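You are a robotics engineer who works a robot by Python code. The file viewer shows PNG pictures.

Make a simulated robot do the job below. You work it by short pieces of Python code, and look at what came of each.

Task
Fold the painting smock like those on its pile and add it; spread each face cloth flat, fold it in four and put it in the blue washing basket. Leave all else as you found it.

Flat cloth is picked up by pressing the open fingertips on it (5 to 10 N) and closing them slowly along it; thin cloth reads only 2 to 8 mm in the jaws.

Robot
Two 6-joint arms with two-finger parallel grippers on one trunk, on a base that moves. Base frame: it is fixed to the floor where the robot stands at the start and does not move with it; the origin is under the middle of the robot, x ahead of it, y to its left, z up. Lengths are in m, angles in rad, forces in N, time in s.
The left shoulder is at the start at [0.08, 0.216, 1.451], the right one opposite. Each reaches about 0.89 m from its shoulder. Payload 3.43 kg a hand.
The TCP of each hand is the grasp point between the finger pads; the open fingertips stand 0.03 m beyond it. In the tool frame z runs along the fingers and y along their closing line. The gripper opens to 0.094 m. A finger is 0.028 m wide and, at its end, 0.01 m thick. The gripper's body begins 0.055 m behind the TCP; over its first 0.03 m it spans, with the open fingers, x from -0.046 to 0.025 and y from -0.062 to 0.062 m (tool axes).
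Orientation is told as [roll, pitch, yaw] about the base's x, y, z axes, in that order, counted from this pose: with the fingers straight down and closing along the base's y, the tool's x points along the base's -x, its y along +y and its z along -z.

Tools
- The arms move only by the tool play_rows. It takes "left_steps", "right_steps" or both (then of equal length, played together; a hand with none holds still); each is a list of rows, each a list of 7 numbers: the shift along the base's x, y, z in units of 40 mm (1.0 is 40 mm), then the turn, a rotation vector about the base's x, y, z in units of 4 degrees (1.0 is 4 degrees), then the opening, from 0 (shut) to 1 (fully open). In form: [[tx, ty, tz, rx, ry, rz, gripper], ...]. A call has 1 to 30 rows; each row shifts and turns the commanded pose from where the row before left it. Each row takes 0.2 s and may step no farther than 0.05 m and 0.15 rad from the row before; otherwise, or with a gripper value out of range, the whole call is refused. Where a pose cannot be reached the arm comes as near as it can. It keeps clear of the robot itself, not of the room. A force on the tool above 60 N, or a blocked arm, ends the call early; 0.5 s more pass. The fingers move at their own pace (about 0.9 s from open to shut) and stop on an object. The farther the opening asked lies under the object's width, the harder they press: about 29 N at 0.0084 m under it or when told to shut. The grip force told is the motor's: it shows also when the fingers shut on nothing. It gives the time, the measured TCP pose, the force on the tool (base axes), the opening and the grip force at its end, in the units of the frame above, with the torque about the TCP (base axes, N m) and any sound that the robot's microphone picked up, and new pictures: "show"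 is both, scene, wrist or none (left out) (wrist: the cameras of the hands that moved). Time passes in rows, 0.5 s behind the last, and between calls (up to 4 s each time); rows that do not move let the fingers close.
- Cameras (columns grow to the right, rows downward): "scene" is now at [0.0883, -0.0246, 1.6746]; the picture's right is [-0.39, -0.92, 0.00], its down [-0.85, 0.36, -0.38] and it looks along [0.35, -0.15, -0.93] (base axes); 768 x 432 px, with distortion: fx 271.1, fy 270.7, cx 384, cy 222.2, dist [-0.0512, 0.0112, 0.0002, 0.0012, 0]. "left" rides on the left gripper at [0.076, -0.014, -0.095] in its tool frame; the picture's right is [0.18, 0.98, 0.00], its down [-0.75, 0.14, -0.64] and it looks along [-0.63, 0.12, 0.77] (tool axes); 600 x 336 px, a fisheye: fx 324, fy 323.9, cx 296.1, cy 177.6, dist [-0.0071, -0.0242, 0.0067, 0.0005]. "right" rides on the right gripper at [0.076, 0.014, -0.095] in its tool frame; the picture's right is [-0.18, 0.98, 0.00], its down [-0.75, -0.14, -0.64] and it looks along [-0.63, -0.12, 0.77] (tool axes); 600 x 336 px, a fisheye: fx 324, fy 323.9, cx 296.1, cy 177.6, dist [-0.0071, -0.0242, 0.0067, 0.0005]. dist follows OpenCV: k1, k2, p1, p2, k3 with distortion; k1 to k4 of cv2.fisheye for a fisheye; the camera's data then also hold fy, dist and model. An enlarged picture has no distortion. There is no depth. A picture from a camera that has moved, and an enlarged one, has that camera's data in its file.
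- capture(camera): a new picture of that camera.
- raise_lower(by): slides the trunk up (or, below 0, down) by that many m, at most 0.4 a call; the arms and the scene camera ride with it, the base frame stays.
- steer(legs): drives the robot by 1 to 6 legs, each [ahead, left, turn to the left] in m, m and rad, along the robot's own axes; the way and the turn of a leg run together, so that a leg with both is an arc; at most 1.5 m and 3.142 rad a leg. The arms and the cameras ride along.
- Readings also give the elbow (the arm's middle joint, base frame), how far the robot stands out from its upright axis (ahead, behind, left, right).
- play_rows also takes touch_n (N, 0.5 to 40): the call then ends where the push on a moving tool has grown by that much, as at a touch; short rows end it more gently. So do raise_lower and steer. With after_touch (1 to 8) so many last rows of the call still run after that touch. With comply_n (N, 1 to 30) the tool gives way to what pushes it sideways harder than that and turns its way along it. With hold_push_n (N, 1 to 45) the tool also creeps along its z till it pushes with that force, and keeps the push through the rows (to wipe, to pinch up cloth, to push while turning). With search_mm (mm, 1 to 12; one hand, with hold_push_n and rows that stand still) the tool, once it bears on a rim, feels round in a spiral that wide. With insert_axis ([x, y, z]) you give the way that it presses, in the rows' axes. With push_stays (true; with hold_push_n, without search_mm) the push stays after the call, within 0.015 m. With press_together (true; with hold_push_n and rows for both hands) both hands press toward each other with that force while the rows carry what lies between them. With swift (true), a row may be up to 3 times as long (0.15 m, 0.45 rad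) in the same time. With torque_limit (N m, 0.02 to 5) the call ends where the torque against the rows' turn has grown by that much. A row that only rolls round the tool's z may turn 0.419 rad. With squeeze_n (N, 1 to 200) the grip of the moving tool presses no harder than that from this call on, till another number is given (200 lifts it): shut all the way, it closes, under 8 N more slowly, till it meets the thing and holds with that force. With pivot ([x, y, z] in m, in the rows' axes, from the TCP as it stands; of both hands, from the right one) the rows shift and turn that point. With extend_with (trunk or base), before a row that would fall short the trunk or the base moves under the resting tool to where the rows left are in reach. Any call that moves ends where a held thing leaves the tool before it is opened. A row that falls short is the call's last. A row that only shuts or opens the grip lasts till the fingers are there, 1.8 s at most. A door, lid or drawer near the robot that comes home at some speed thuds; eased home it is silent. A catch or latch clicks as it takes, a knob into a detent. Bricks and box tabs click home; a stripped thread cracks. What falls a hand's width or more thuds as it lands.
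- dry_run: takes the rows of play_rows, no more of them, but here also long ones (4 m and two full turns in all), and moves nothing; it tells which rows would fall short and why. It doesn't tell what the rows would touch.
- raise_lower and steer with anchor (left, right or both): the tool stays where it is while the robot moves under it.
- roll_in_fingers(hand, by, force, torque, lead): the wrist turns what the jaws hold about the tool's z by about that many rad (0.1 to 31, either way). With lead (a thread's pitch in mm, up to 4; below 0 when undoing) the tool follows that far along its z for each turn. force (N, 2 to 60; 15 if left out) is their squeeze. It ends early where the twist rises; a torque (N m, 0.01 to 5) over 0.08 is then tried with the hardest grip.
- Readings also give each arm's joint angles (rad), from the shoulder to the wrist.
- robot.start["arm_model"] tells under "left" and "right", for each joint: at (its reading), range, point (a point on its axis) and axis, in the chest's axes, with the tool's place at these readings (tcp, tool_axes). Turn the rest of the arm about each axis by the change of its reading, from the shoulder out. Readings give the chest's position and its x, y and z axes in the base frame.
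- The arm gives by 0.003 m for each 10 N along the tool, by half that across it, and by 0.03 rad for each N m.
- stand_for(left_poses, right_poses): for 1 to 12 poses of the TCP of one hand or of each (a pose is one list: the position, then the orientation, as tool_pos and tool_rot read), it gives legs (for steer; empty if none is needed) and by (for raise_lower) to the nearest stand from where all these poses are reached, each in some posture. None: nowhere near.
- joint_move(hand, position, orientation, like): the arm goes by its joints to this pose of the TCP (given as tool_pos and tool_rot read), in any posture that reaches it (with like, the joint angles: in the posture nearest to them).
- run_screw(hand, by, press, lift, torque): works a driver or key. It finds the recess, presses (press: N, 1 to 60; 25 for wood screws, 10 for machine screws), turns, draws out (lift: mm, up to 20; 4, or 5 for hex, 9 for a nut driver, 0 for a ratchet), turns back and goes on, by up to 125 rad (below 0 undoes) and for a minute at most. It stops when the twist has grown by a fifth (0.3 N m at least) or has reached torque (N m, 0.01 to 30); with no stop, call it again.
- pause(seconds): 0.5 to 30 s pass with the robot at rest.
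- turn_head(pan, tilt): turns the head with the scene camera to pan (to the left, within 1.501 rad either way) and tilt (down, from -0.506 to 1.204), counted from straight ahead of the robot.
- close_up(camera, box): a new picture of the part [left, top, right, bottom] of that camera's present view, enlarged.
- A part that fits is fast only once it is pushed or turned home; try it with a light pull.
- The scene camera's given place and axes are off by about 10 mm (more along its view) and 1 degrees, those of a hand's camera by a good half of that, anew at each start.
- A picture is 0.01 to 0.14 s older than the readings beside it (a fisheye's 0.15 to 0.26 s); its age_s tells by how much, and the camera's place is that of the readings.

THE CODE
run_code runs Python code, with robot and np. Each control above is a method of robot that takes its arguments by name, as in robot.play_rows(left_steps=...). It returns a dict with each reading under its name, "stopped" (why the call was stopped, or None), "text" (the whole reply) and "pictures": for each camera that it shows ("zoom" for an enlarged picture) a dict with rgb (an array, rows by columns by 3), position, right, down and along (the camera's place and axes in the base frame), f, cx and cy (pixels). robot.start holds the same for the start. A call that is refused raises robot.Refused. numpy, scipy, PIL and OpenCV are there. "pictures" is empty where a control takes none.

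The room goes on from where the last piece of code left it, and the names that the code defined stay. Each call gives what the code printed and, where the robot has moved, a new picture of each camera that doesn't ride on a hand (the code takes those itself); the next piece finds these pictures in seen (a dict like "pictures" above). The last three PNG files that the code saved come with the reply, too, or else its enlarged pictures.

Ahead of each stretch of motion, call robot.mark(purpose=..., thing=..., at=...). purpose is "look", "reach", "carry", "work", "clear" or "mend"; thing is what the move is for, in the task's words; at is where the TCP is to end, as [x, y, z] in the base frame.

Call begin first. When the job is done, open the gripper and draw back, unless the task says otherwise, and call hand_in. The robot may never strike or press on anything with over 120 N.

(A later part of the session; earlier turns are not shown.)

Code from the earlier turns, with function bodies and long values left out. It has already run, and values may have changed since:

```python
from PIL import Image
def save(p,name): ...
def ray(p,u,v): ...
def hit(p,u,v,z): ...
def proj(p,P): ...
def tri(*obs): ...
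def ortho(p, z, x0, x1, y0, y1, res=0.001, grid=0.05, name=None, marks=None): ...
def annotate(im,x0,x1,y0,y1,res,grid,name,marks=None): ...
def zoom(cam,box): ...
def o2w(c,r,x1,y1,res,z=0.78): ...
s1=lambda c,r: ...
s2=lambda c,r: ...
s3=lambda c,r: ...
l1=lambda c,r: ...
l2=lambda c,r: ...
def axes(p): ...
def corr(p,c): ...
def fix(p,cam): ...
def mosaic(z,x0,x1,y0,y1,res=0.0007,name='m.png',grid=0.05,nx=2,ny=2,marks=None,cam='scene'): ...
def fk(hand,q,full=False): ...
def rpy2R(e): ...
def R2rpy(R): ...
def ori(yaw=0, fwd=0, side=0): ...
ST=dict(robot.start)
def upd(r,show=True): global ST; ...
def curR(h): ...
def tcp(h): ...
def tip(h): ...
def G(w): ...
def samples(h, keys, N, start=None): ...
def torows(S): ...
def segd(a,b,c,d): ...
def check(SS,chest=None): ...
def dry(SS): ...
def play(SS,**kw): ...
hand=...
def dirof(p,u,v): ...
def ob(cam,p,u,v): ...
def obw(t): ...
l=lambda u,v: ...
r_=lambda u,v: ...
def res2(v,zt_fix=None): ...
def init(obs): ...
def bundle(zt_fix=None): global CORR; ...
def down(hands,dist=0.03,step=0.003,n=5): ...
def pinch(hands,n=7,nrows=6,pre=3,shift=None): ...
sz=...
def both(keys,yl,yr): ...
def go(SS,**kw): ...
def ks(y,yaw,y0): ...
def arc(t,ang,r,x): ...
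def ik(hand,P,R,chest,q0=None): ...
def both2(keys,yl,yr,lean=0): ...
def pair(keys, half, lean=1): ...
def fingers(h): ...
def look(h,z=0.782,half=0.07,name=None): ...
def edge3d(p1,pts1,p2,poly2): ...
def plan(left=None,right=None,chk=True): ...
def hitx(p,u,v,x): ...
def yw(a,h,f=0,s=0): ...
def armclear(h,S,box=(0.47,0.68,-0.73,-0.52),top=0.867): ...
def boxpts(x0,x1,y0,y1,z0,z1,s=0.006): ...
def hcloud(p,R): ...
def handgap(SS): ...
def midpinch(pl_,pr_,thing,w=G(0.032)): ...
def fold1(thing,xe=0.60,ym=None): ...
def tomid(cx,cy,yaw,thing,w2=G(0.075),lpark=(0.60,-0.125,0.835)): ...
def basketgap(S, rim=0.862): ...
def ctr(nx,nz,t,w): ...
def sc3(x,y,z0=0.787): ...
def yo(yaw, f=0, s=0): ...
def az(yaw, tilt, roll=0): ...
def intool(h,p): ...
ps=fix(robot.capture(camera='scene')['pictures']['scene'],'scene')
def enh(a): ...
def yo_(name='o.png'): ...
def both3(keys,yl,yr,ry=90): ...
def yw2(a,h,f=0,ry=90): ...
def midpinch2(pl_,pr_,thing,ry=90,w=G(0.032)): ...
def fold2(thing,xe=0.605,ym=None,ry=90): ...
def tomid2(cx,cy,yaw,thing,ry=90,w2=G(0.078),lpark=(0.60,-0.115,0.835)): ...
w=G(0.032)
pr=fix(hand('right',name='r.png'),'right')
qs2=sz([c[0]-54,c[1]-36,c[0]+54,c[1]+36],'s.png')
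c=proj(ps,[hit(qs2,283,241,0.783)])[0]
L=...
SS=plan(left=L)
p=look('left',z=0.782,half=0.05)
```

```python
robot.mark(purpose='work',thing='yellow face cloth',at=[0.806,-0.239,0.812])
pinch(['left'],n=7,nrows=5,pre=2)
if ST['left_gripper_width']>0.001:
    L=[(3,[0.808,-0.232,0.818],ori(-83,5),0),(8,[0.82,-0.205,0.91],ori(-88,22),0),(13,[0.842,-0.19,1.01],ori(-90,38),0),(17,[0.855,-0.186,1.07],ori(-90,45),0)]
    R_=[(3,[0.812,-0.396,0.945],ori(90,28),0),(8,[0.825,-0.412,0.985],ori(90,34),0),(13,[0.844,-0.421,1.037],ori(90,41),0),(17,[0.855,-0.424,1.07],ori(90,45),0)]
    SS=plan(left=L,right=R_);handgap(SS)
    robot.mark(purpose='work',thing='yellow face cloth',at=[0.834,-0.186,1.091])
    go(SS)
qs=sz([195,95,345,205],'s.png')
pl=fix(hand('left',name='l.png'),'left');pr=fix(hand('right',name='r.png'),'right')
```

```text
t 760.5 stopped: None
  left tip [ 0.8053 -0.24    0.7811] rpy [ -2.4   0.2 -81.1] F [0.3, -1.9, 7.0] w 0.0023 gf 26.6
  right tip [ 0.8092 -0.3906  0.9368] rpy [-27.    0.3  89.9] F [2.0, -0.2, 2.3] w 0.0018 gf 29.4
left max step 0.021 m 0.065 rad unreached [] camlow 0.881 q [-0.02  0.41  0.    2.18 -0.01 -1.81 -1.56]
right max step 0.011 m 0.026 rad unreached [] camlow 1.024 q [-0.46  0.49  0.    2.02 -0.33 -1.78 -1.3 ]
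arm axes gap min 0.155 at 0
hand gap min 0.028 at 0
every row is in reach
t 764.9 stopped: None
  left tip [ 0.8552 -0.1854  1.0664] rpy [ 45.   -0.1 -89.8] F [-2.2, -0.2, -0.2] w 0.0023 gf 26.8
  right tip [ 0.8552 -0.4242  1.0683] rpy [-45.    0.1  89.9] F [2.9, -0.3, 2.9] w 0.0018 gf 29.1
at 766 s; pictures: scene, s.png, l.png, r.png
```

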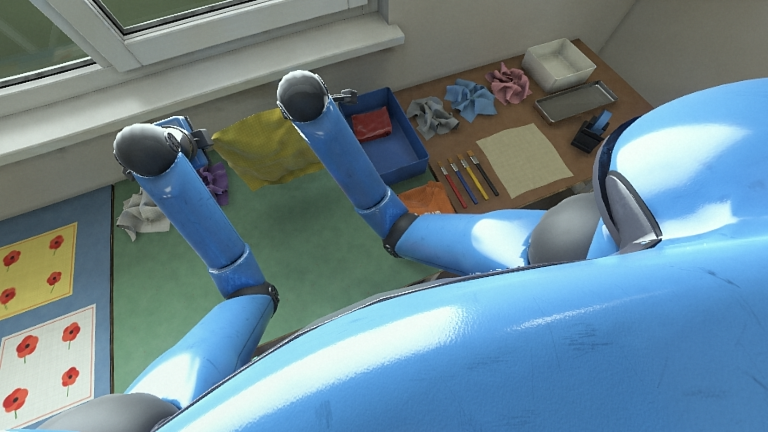

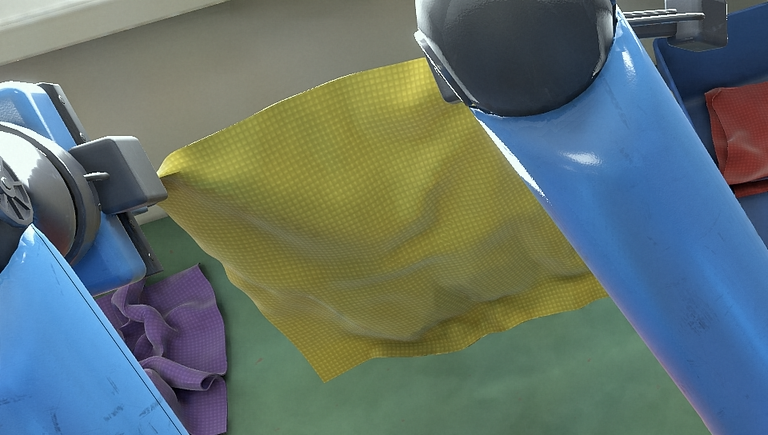

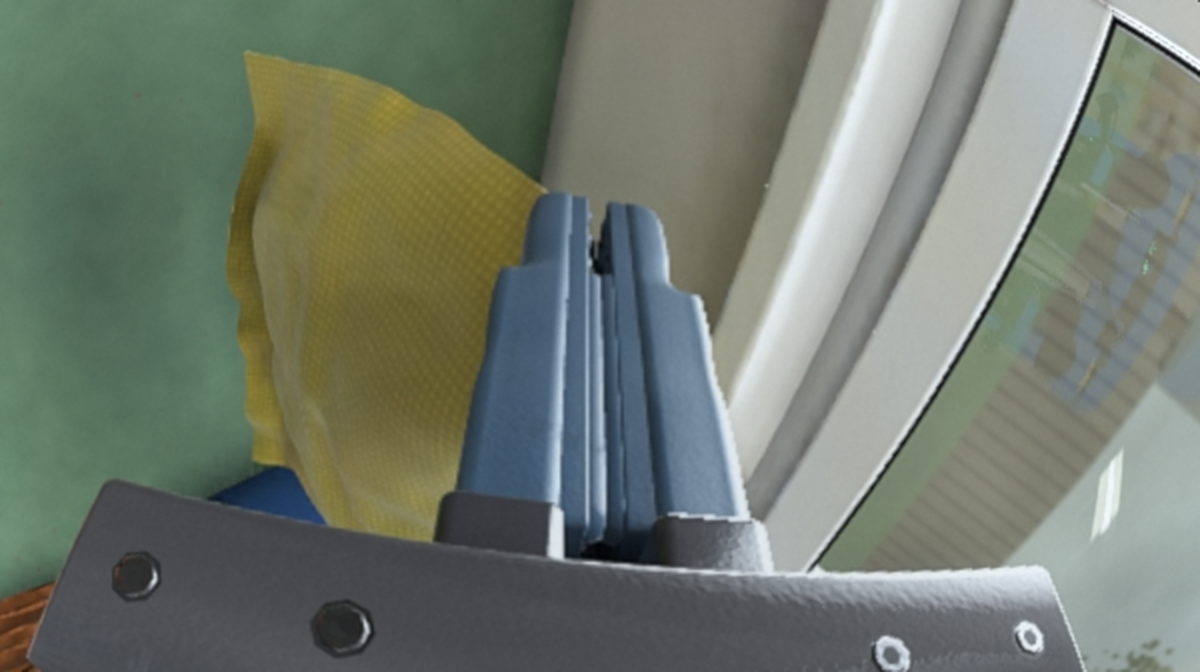

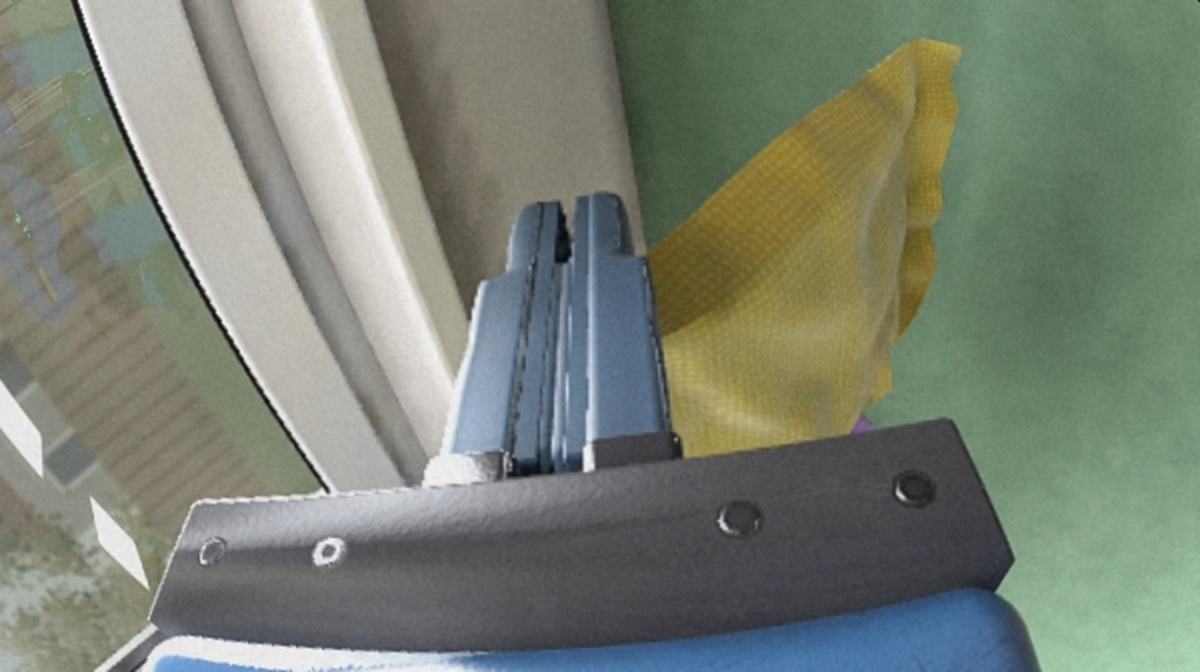

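```python
yl,yr=-0.184,-0.424
SS=plan(**both3([(3,.848,0,1.033,45,0),(5,.815,0,1.01,45,0),(9,.755,0,.94,45,0),(13,.672,0,.853,42,0),(16,.612,0,.818,40,0),(19,.578,0,.815,39,0)],yl,yr,90))
robot.mark(purpose='work',thing='yellow face cloth',at=[0.559,yr,0.838])
go(SS)
im,zz=mosaic(0.782,0.50,0.92,-0.50,-0.10,0.0006,'m.png',0.05)
pl=fix(hand('left',name='l.png'),'left');pr=fix(hand('right',name='r.png'),'right')
```

```text
left max step 0.032 m 0.017 rad unreached [] camlow 0.887 q [-0.04 -0.69  0.    2.38 -0.03 -1.   -1.53]
right max step 0.032 m 0.017 rad unreached [] camlow 0.887 q [-1.01 -0.37  0.    2.2  -0.57 -1.45 -0.6 ]
arm axes gap min 0.238 at 0
every row is in reach
t 770.6 stopped: None
  left tip [ 0.5776 -0.1839  0.8158] rpy [ 38.9   0.1 -90.2] F [0.7, -2.6, -0.8] w 0.0023 gf 26.9
  right tip [ 0.578  -0.4241  0.816 ] rpy [-39.2   0.   90. ] F [2.8, 1.5, 1.0] w 0.0018 gf 28.5
at 771 s; pictures: scene, m.png, l.png, r.png
```

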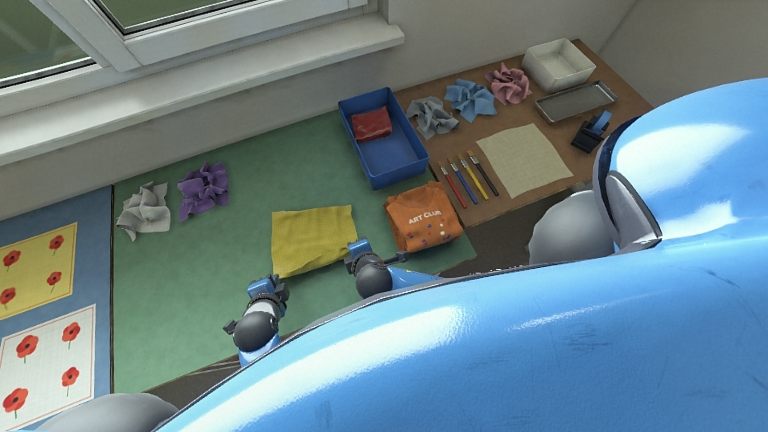

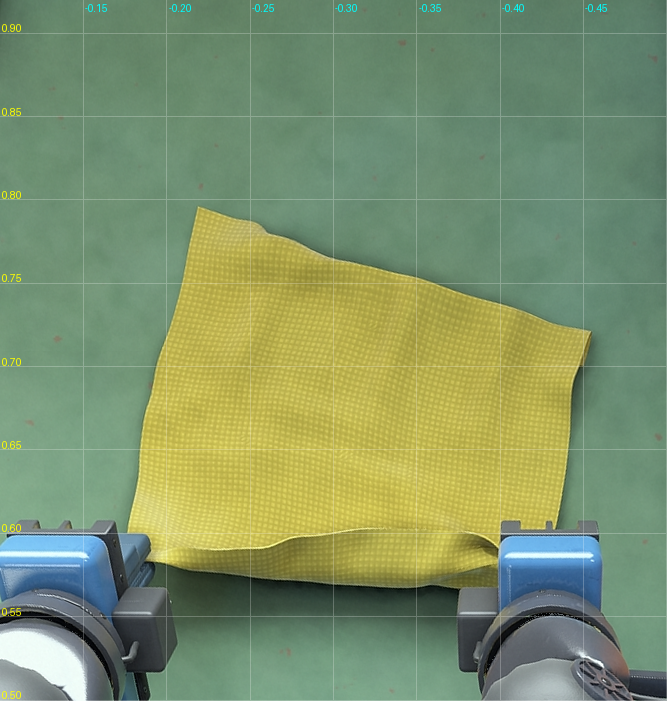

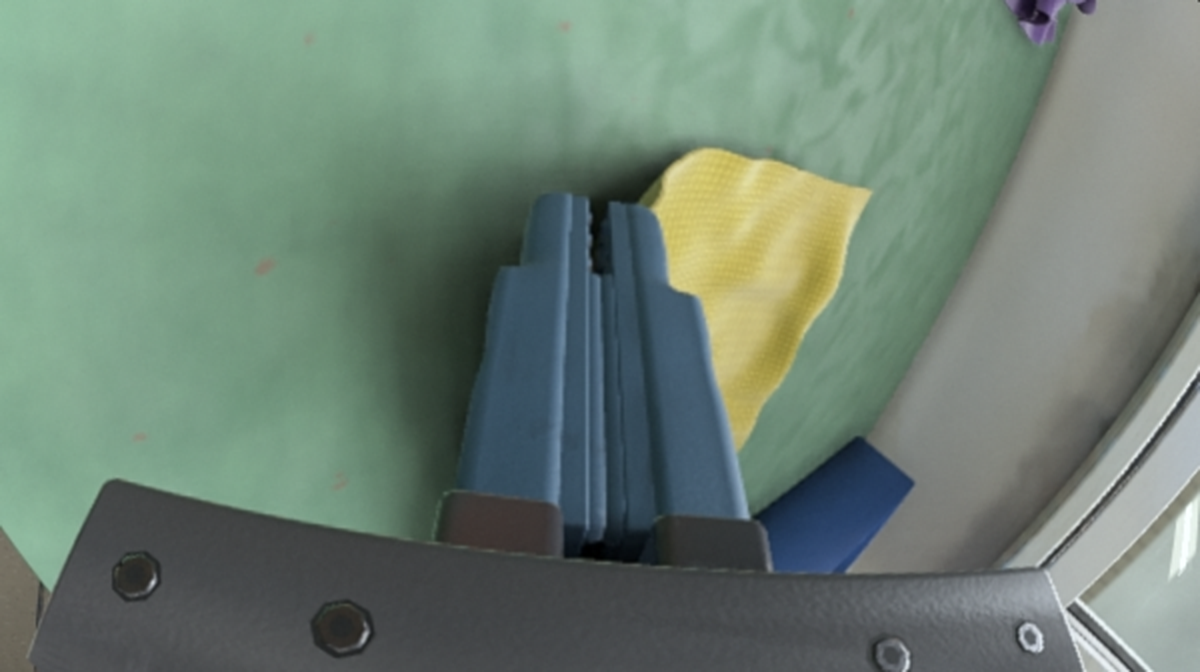

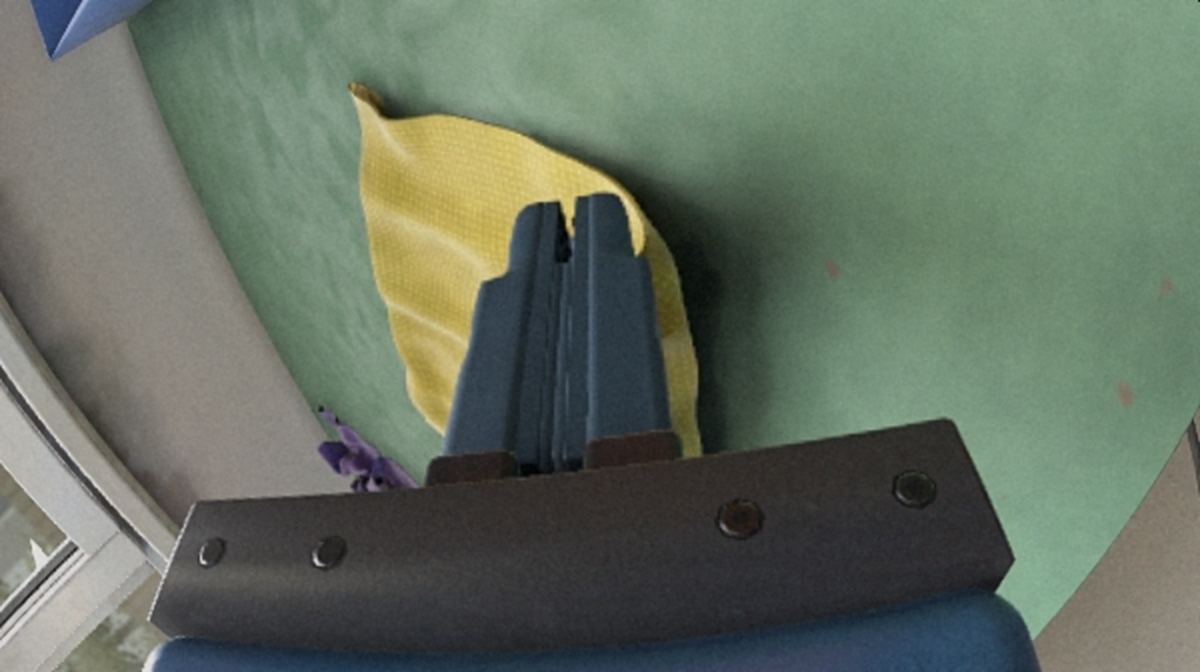

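```python
K=[(3,.60,0,.865,40,0),(7,.655,0,.955,46,0),(11,.695,0,1.035,52,0),(13,.70,0,1.045,53,0)]
SS=plan(**both3(K,yl,yr,90))
r=dry(SS)
K2=[(3,.72,0,1.015,47,0),(6,.765,0,.965,36,0),(10,.83,0,.895,24,0),(14,.885,0,.835,13,0),(17,.915,0,.808,8,0)]
SS2=plan(**both3(K+[(t+13,*k) for t,*k in K2],yl,yr,90));r=dry(SS2)
```

```text
left max step 0.027 m 0.031 rad unreached [(5, 2), (6, 11), (7, 19), (8, 26), (9, 33), (10, 37), (11, 39), (12, 40), (13, 40)] camlow 0.888 q [-0.03 -0.04  0.    2.56 -0.03 -1.63 -1.55]
right max step 0.027 m 0.032 rad unreached [] camlow 0.888 q [-0.75  0.08  0.    2.47 -0.59 -1.75 -1.17]
arm axes gap min 0.238 at 11
left hand would fall short: row 6, 7, 8, 9, 10, 11, 12 (row 6: joint 3 at its end (1 is at the shoulder); short by 0.027 m and 0.035 rad; the last pose is in reach with the trunk moved by 0.1 m; with extend_with the robot looks for a place from which the rows are in reach)
left max step 0.027 m 0.070 rad unreached [(5, 2), (6, 11), (7, 19), (8, 26), (9, 33), (10, 37), (11, 39), (12, 41), (13, 40), (14, 33), (15, 20), (16, 4)] camlow 0.888 q [-0.01  0.65  0.    1.05 -0.   -1.56 -1.56]
right max step 0.027 m 0.070 rad unreached [] camlow 0.888 q [-0.32  0.78  0.    0.82 -0.04 -1.46 -1.25]
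arm axes gap min 0.238 at 12
left hand would fall short: row 6, 7, 8, 9, 10, 11, 12 (row 6: joint 3 at its end (1 is at the shoulder); short by 0.027 m and 0.035 rad; another posture of the arm reaches the last pose; with extend_with the robot looks for a place from which the rows are in reach)
at 771 s; pictures: scene
```

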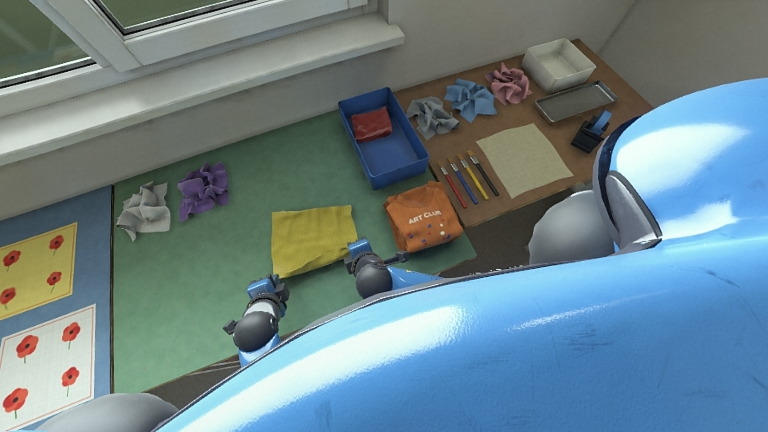

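```python
K=[(3,.612,0,.86,38,0),(7,.675,0,.95,39,0),(11,.718,0,1.03,43,0),(13,.724,0,1.042,44,0),(16,.742,0,1.012,40,0),(19,.785,0,.962,33,0),(23,.845,0,.895,23,0),(27,.895,0,.835,13,0),(30,.922,0,.808,9,0)]
SS=plan(**both3(K,yl,yr,90));r=dry(SS);basketgap(SS['right'])
```

```text
left max step 0.029 m 0.048 rad unreached [(9, 4), (10, 5), (11, 6), (12, 7), (13, 6)] camlow 0.888 q [-0.01  0.66  0.    1.03 -0.   -1.53 -1.56]
right max step 0.029 m 0.048 rad unreached [] camlow 0.888 q [-0.32  0.79  0.    0.79 -0.05 -1.43 -1.25]
arm axes gap min 0.240 at 12
left hand would fall short: row 9, 11 (row 9: joint 3 at its end (1 is at the shoulder); short by 0.009 m and 0.0 rad; another posture of the arm reaches the last pose; with extend_with the robot looks for a place from which the rows are in reach)
hand to basket/sill min 0.048 at 30
at 771 s; pictures: scene
```

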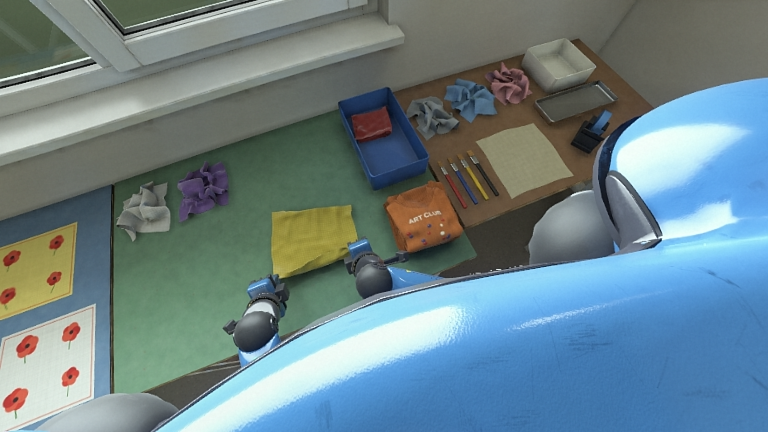

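```python
K=[(3,.615,0,.86,38,0),(7,.686,0,.95,39,0),(11,.734,0,1.03,43,0),(13,.742,0,1.042,44,0),(16,.762,0,1.012,40,0),(19,.803,0,.962,33,0),(23,.862,0,.895,24,0),(27,.912,0,.835,16,0),(30,.940,0,.808,13,0)]
SS=plan(**both3(K,yl,yr,90));basketgap(SS['right'])
robot.mark(purpose='mend',thing='yellow face cloth',at=[0.933,yr,0.837])
go(SS)
im,zz=mosaic(0.782,0.62,1.0,-0.50,-0.12,0.0006,'m.png',0.05)
pl=fix(hand('left',name='l.png'),'left');pr=fix(hand('right',name='r.png'),'right')
```

```text
left max step 0.031 m 0.043 rad unreached [] camlow 0.888 q [-0.01  0.67  0.    1.   -0.   -1.45 -1.56]
right max step 0.031 m 0.043 rad unreached [] camlow 0.888 q [-0.31  0.8   0.    0.76 -0.07 -1.35 -1.25]
arm axes gap min 0.240 at 22
hand to basket/sill min 0.045 at 30
every row is in reach
t 777.1 stopped: None
  left tip [ 0.9397 -0.1845  0.8075] rpy [ 13.2   0.2 -89.9] F [1.0, 0.6, 0.1] w 0.0023 gf 26.6
  right tip [ 0.94   -0.4245  0.8074] rpy [-13.3  -0.2  89.7] F [0.7, 0.3, 1.2] w 0.0018 gf 29.0
at 777 s; pictures: scene, m.png, l.png, r.png
```

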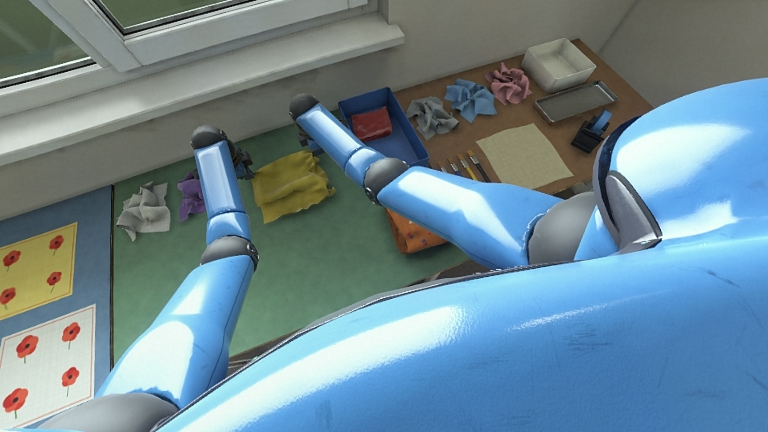

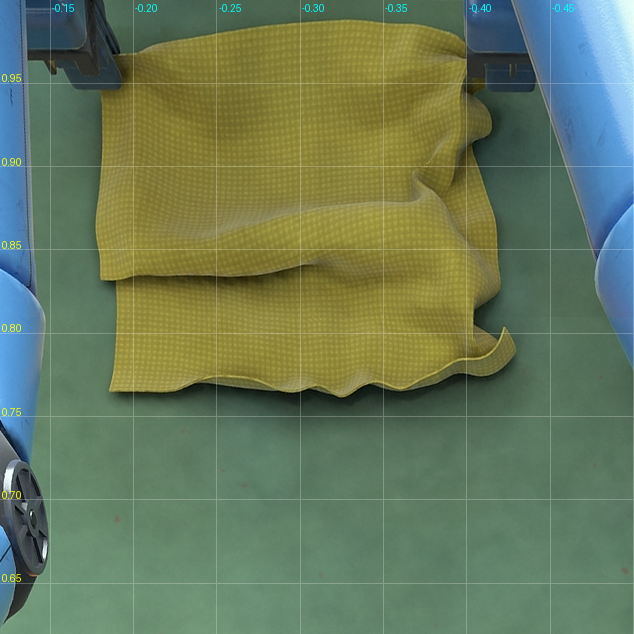

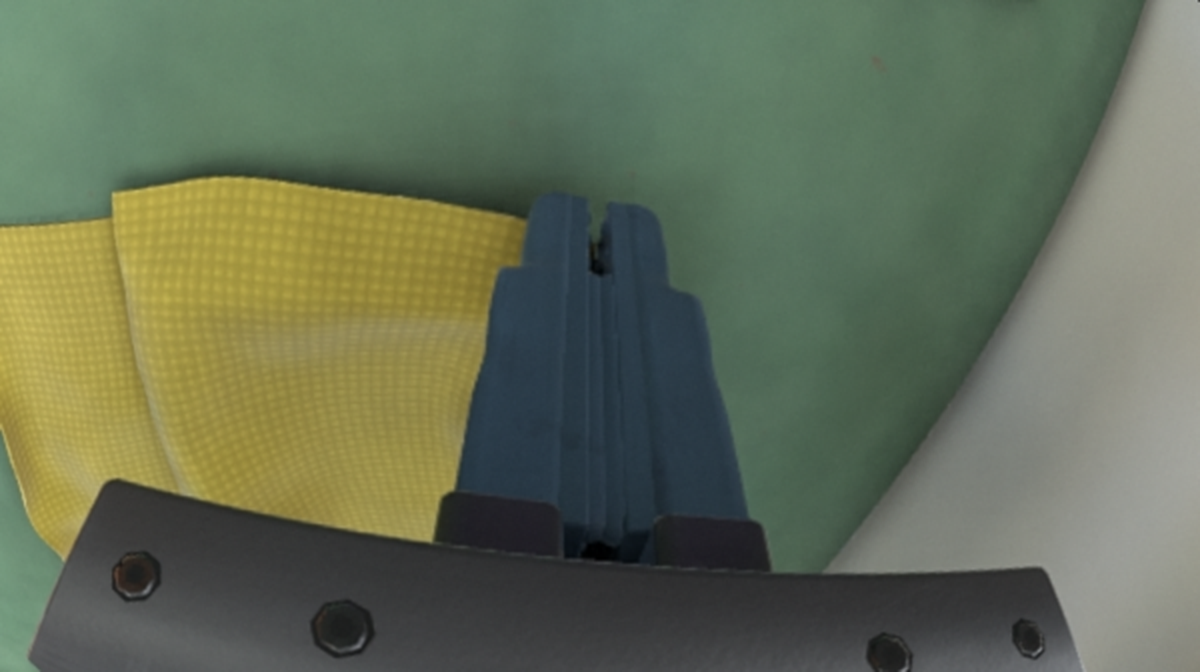

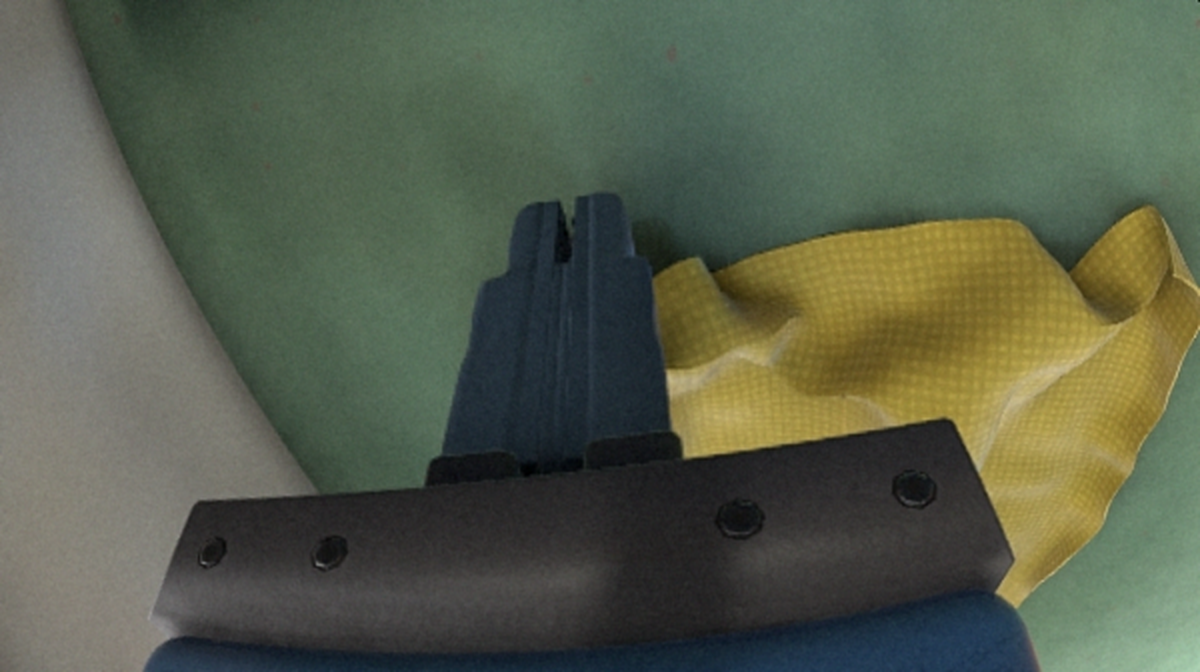

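```python
K=[(4,.945,0,.875,22,0),(7,.958,0,.905,28,0),(11,1.0,0,.858,32,0),(14,1.022,0,.818,33,0),(16,1.03,0,.806,33,0)]
SS=plan(**both3(K,yl,yr,90));basketgap(SS['right'])
robot.mark(purpose='mend',thing='yellow face cloth',at=[1.014,yr,0.831])
go(SS)
im,zz=mosaic(0.782,0.70,1.08,-0.50,-0.12,0.0005,'m.png',0.05)
pl=fix(hand('left',name='l.png'),'left');pr=fix(hand('right',name='r.png'),'right')
```

```text
left max step 0.022 m 0.051 rad unreached [] camlow 0.886 q [-0.01  0.75  0.    0.75 -0.   -0.93 -1.56]
right max step 0.022 m 0.050 rad unreached [] camlow 0.886 q [-0.31  1.02  0.    0.22 -0.26 -0.69 -1.11]
arm axes gap min 0.240 at 0
hand to basket/sill min 0.022 at 16
right hand would fall short: row 16 (row 16: the arm is stretched; short by 0.003 m and 0.0 rad; the last pose is in reach with the trunk moved by -0.05 m; with extend_with the robot looks for a place from which the rows are in reach)
Traceback (most recent call last):
  File "code272", line 4, in <module>
    go(SS)
    ~~^^^^
  File "code20", line 6, in go
    raise RuntimeError('not in reach')
RuntimeError: not in reach
at 777 s; pictures: scene
```

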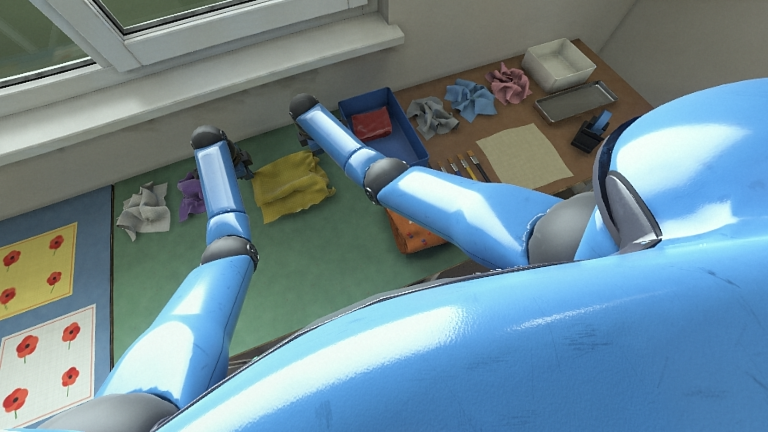

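```python
K=[(4,.945,0,.875,22,0),(7,.955,0,.905,28,0),(11,.992,0,.858,33,0),(14,1.012,0,.82,35,0),(16,1.018,0,.808,35,0)]
SS=plan(**both3(K,yl,yr,90));basketgap(SS['right'])
go(SS)
im,zz=mosaic(0.782,0.70,1.08,-0.50,-0.12,0.0005,'m.png',0.05)
pl=fix(hand('left',name='l.png'),'left');pr=fix(hand('right',name='r.png'),'right')
```

```text
left max step 0.022 m 0.051 rad unreached [] camlow 0.885 q [-0.01  0.66  0.    0.9  -0.01 -0.96 -1.56]
right max step 0.022 m 0.050 rad unreached [] camlow 0.885 q [-0.32  0.82  0.    0.61 -0.24 -0.86 -1.15]
arm axes gap min 0.240 at 0
hand to basket/sill min 0.022 at 16
every row is in reach
t 780.8 stopped: None
  left tip [ 1.0184 -0.1833  0.8081] rpy [ 34.9  -0.2 -89.9] F [0.6, -0.2, 1.2] w 0.0023 gf 27.0
  right tip [ 1.0178 -0.4234  0.808 ] rpy [-34.5   0.1  90.1] F [1.8, 1.6, 1.3] w 0.0018 gf 28.5
at 781 s; pictures: scene, m.png, l.png, r.png
```

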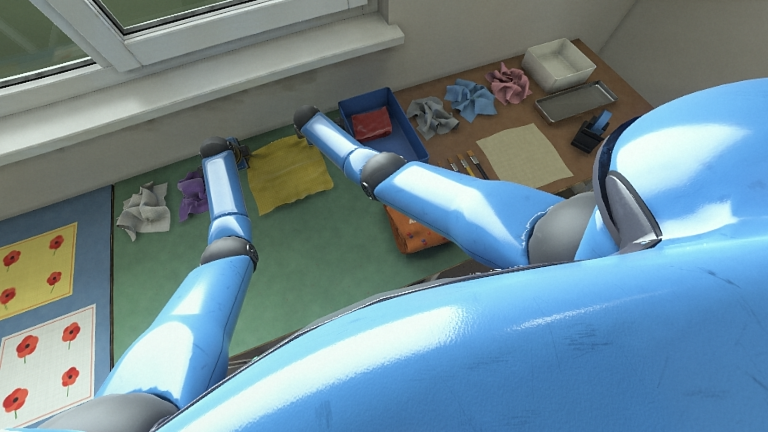

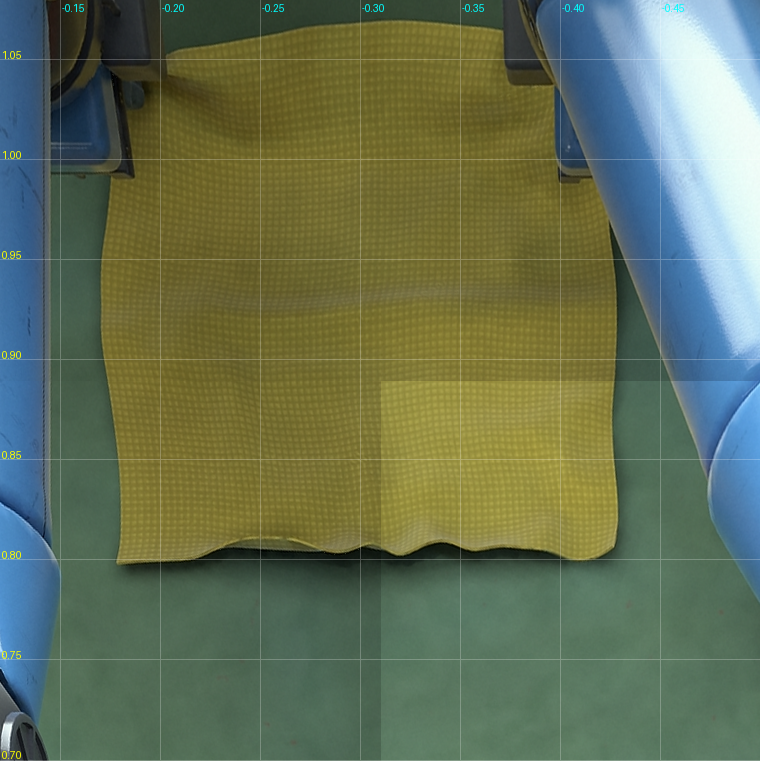

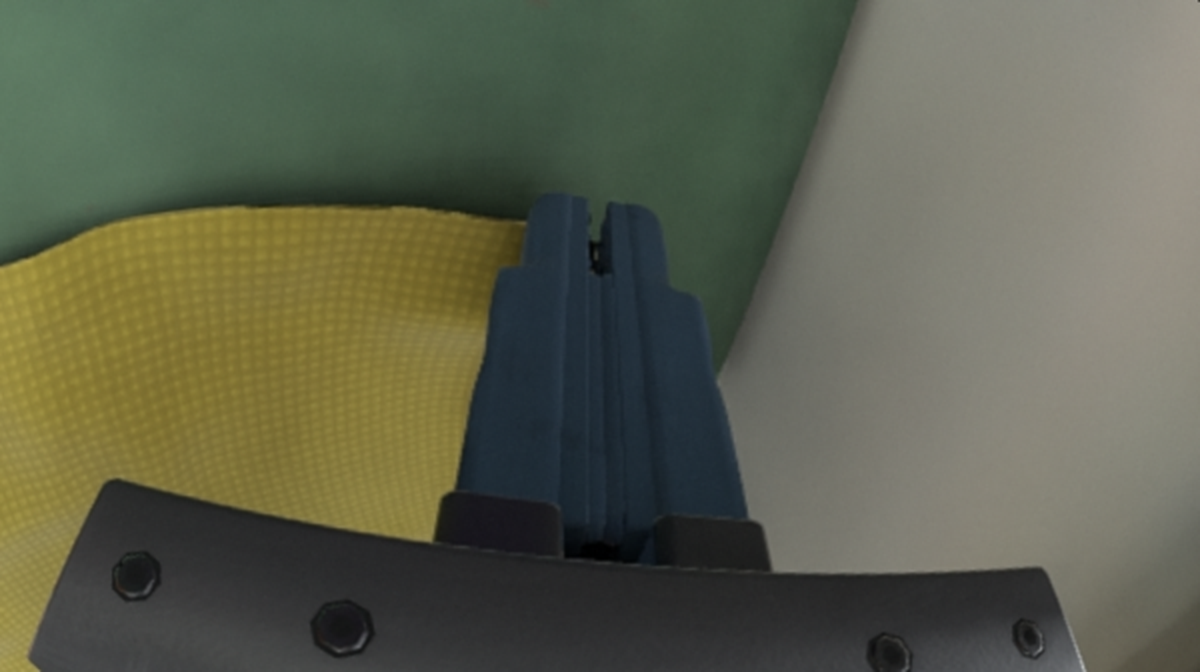

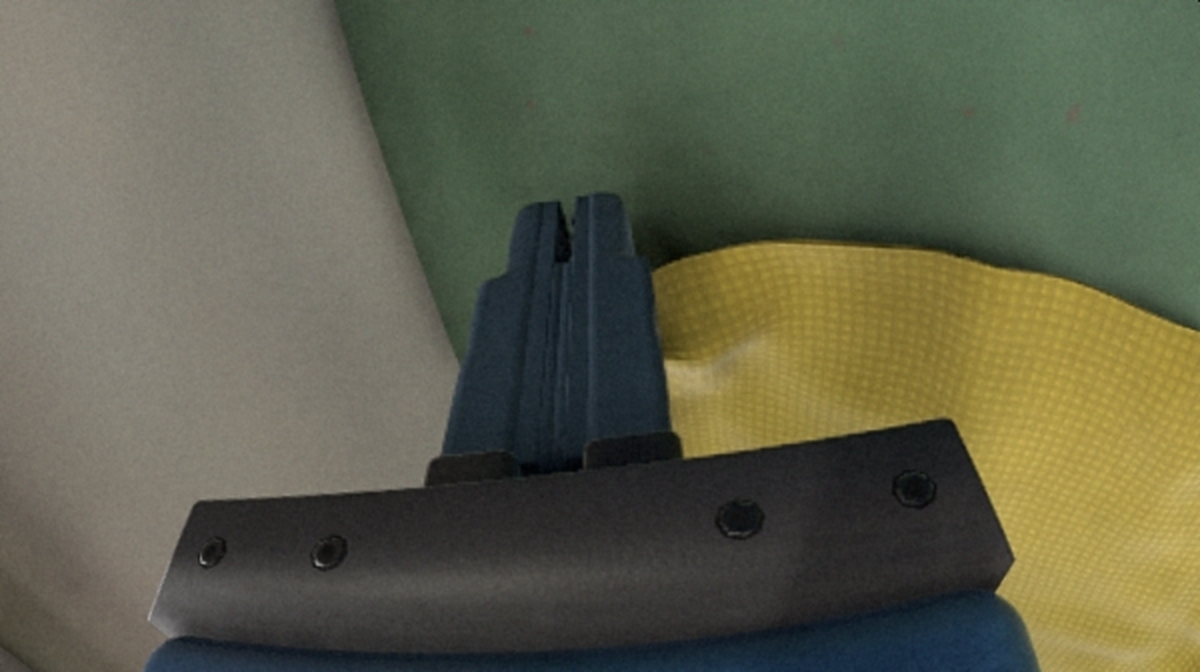

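```python
yl,yr=-0.181,-0.427
K=[(3,.992,0,.838,35,0),(7,.948,0,.876,35,0),(10,.915,0,.883,35,0),(13,.88,0,.868,36,0),(16,.851,0,.839,38,0),(19,.83,0,.813,39,0)]
SS=plan(**both3(K,yl,yr,90));basketgap(SS['right'])
robot.mark(purpose='work',thing='yellow face cloth',at=[0.811,yr,0.836])
go(SS)
im,zz=mosaic(0.783,0.70,1.0,-0.50,-0.12,0.0005,'m.png',0.05)
pl=fix(hand('left',name='l.png'),'left');pr=fix(hand('right',name='r.png'),'right')
```

```text
left max step 0.016 m 0.013 rad unreached [] camlow 0.885 q [-0.    0.05  0.    1.81 -0.   -1.18 -1.57]
right max step 0.016 m 0.013 rad unreached [] camlow 0.885 q [-0.46  0.16  0.    1.67 -0.3  -1.22 -1.09]
arm axes gap min 0.240 at 0
hand to basket/sill min 0.019 at 19
every row is in reach
t 785.0 stopped: None
  left tip [ 0.8296 -0.1813  0.8119] rpy [ 39.   -0.1 -90.4] F [-0.6, -0.7, 1.6] w 0.0023 gf 27.2
  right tip [ 0.8303 -0.4272  0.8125] rpy [-39.   -0.1  90.1] F [2.4, -0.2, -0.1] w 0.0018 gf 29.0
at 785 s; pictures: scene, m.png, l.png, r.png
```

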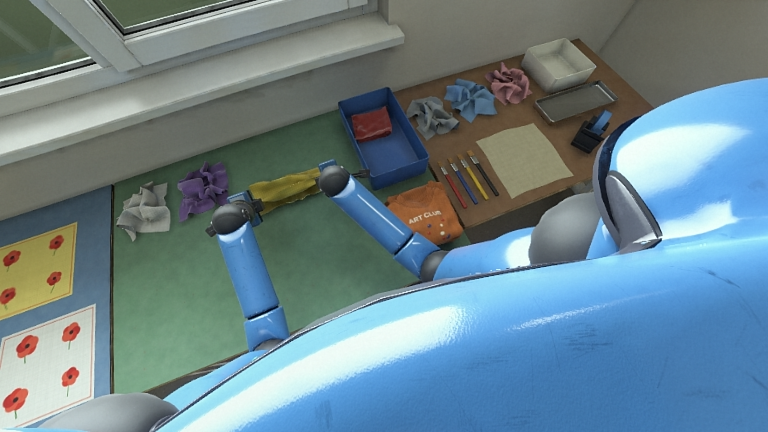

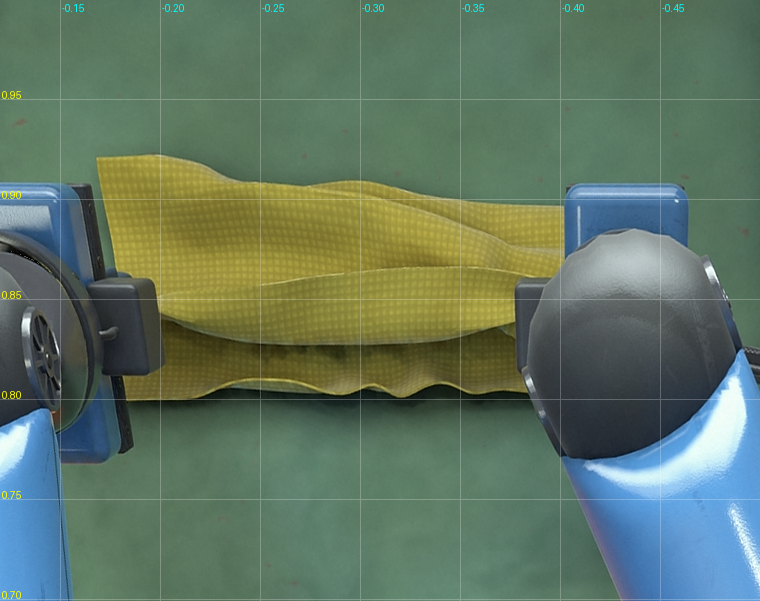

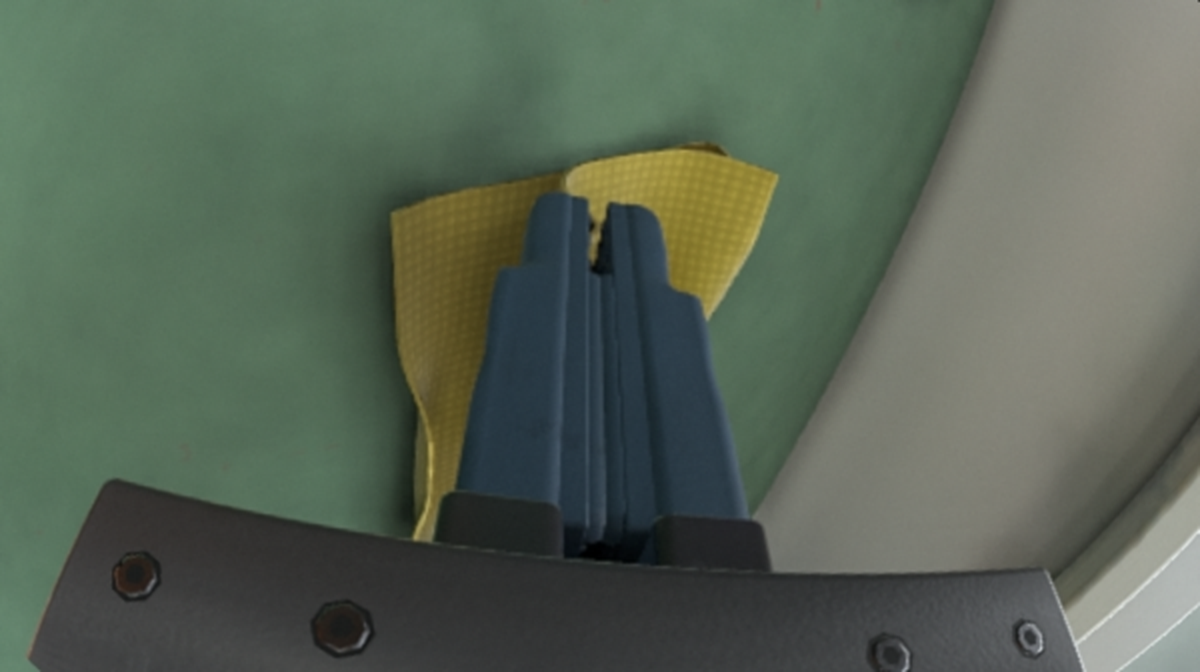

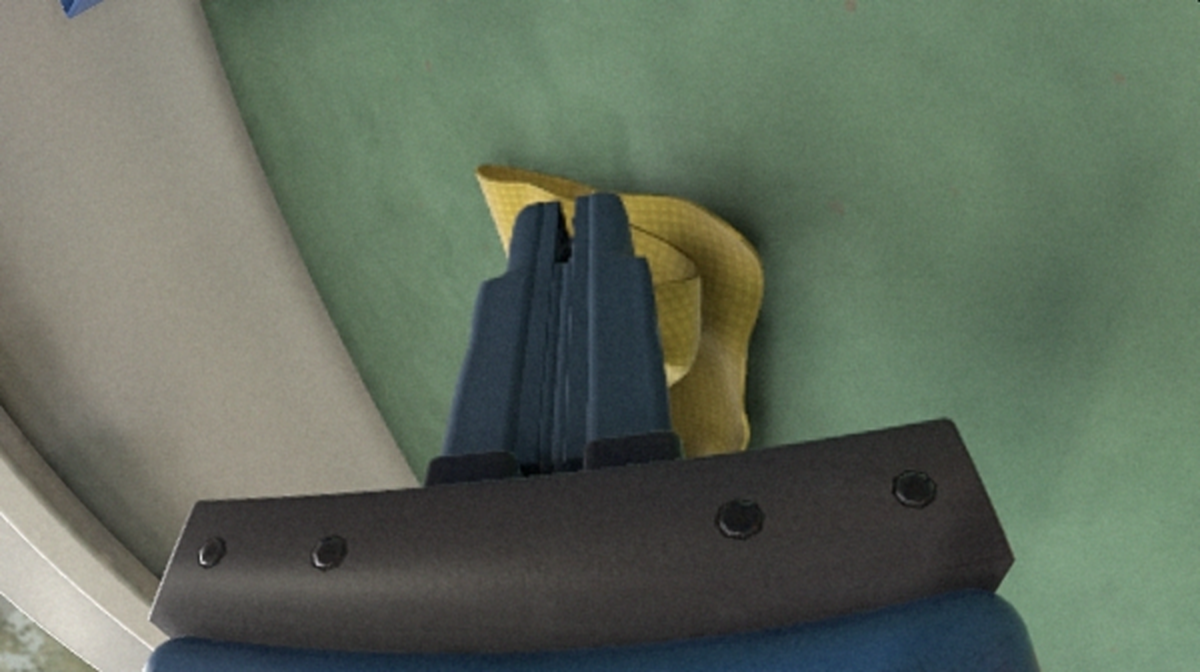

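```python
yl,yr=-0.182,-0.425
w=G(0.022)
K=[(3,.862,0,.852,37,0),(6,.915,0,.89,35,0),(9,.968,0,.872,35,0),(12,1.004,0,.83,35,0),(14,1.018,0,.809,35,0),(17,1.018,0,.81,35,w),(21,1.0,0,.845,31,w)]
SS=plan(**both3(K,yl,yr,90));basketgap(SS['right'])
robot.mark(purpose='mend',thing='yellow face cloth',at=[0.985,yr,0.87])
go(SS)
im,zz=mosaic(0.782,0.74,1.10,-0.50,-0.12,0.0005,'m.png',0.05,nx=1,ny=1)
pl=fix(hand('left',name='l.png'),'left');pr=fix(hand('right',name='r.png'),'right')
ch=np.array(ST['chest position']);print(ch)
for dz in(0,-0.06,-0.08,-0.1):
    for h,p,Rm in(('left',[0.925,-0.186,0.782],ori(-90)),('right',[0.925,-0.41,0.782],ori(90))):
        q,e=ik(h,np.array(p)-0.03*Rm[:,2],Rm,ch+[0,0,dz],np.array(ST[h+'_joint angles']));print(dz,h,np.round(q,2),np.round(e,4))
```

```text
left max step 0.025 m 0.024 rad unreached [] camlow 0.884 q [-0.    0.64  0.    1.09 -0.   -1.19 -1.57]
right max step 0.025 m 0.024 rad unreached [] camlow 0.884 q [-0.32  0.76  0.    0.87 -0.18 -1.12 -1.22]
arm axes gap min 0.243 at 4
hand to basket/sill min 0.018 at 0
every row is in reach
t 790.5 stopped: None
  left tip [ 1.0006 -0.1814  0.8451] rpy [ 30.9   0.3 -89.9] F [-0.1, 0.1, 0.5] w 0.0216 gf 0.1
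  right tip [ 0.9994 -0.4251  0.8454] rpy [-31.3   0.3  89.9] F [1.8, -0.9, 0.8] w 0.0216 gf 0.1
[ 0.2335 -0.3951  1.3012]
0 left [-0.01  0.88  0.    0.55  0.   -1.43 -1.56] 0.0
0 right [-0.32  1.05  0.    0.22  0.   -1.22 -1.25] 0.0146
-0.06 left [-0.01  0.83  0.    0.84  0.   -1.67 -1.56] 0.0
-0.06 right [-0.32  1.06  0.    0.38  0.   -1.44 -1.25] 0.0
-0.08 left [-0.01  0.83  0.    0.9   0.   -1.73 -1.56] 0.0
-0.08 right [-0.32  1.01  0.    0.53  0.   -1.55 -1.25] 0.0
-0.1 left [-0.01  0.84  0.    0.95  0.   -1.78 -1.56] 0.0
-0.1 right [-0.32  1.    0.    0.63  0.   -1.63 -1.25] 0.0
at 790 s; pictures: scene, m.png, l.png, r.png
```

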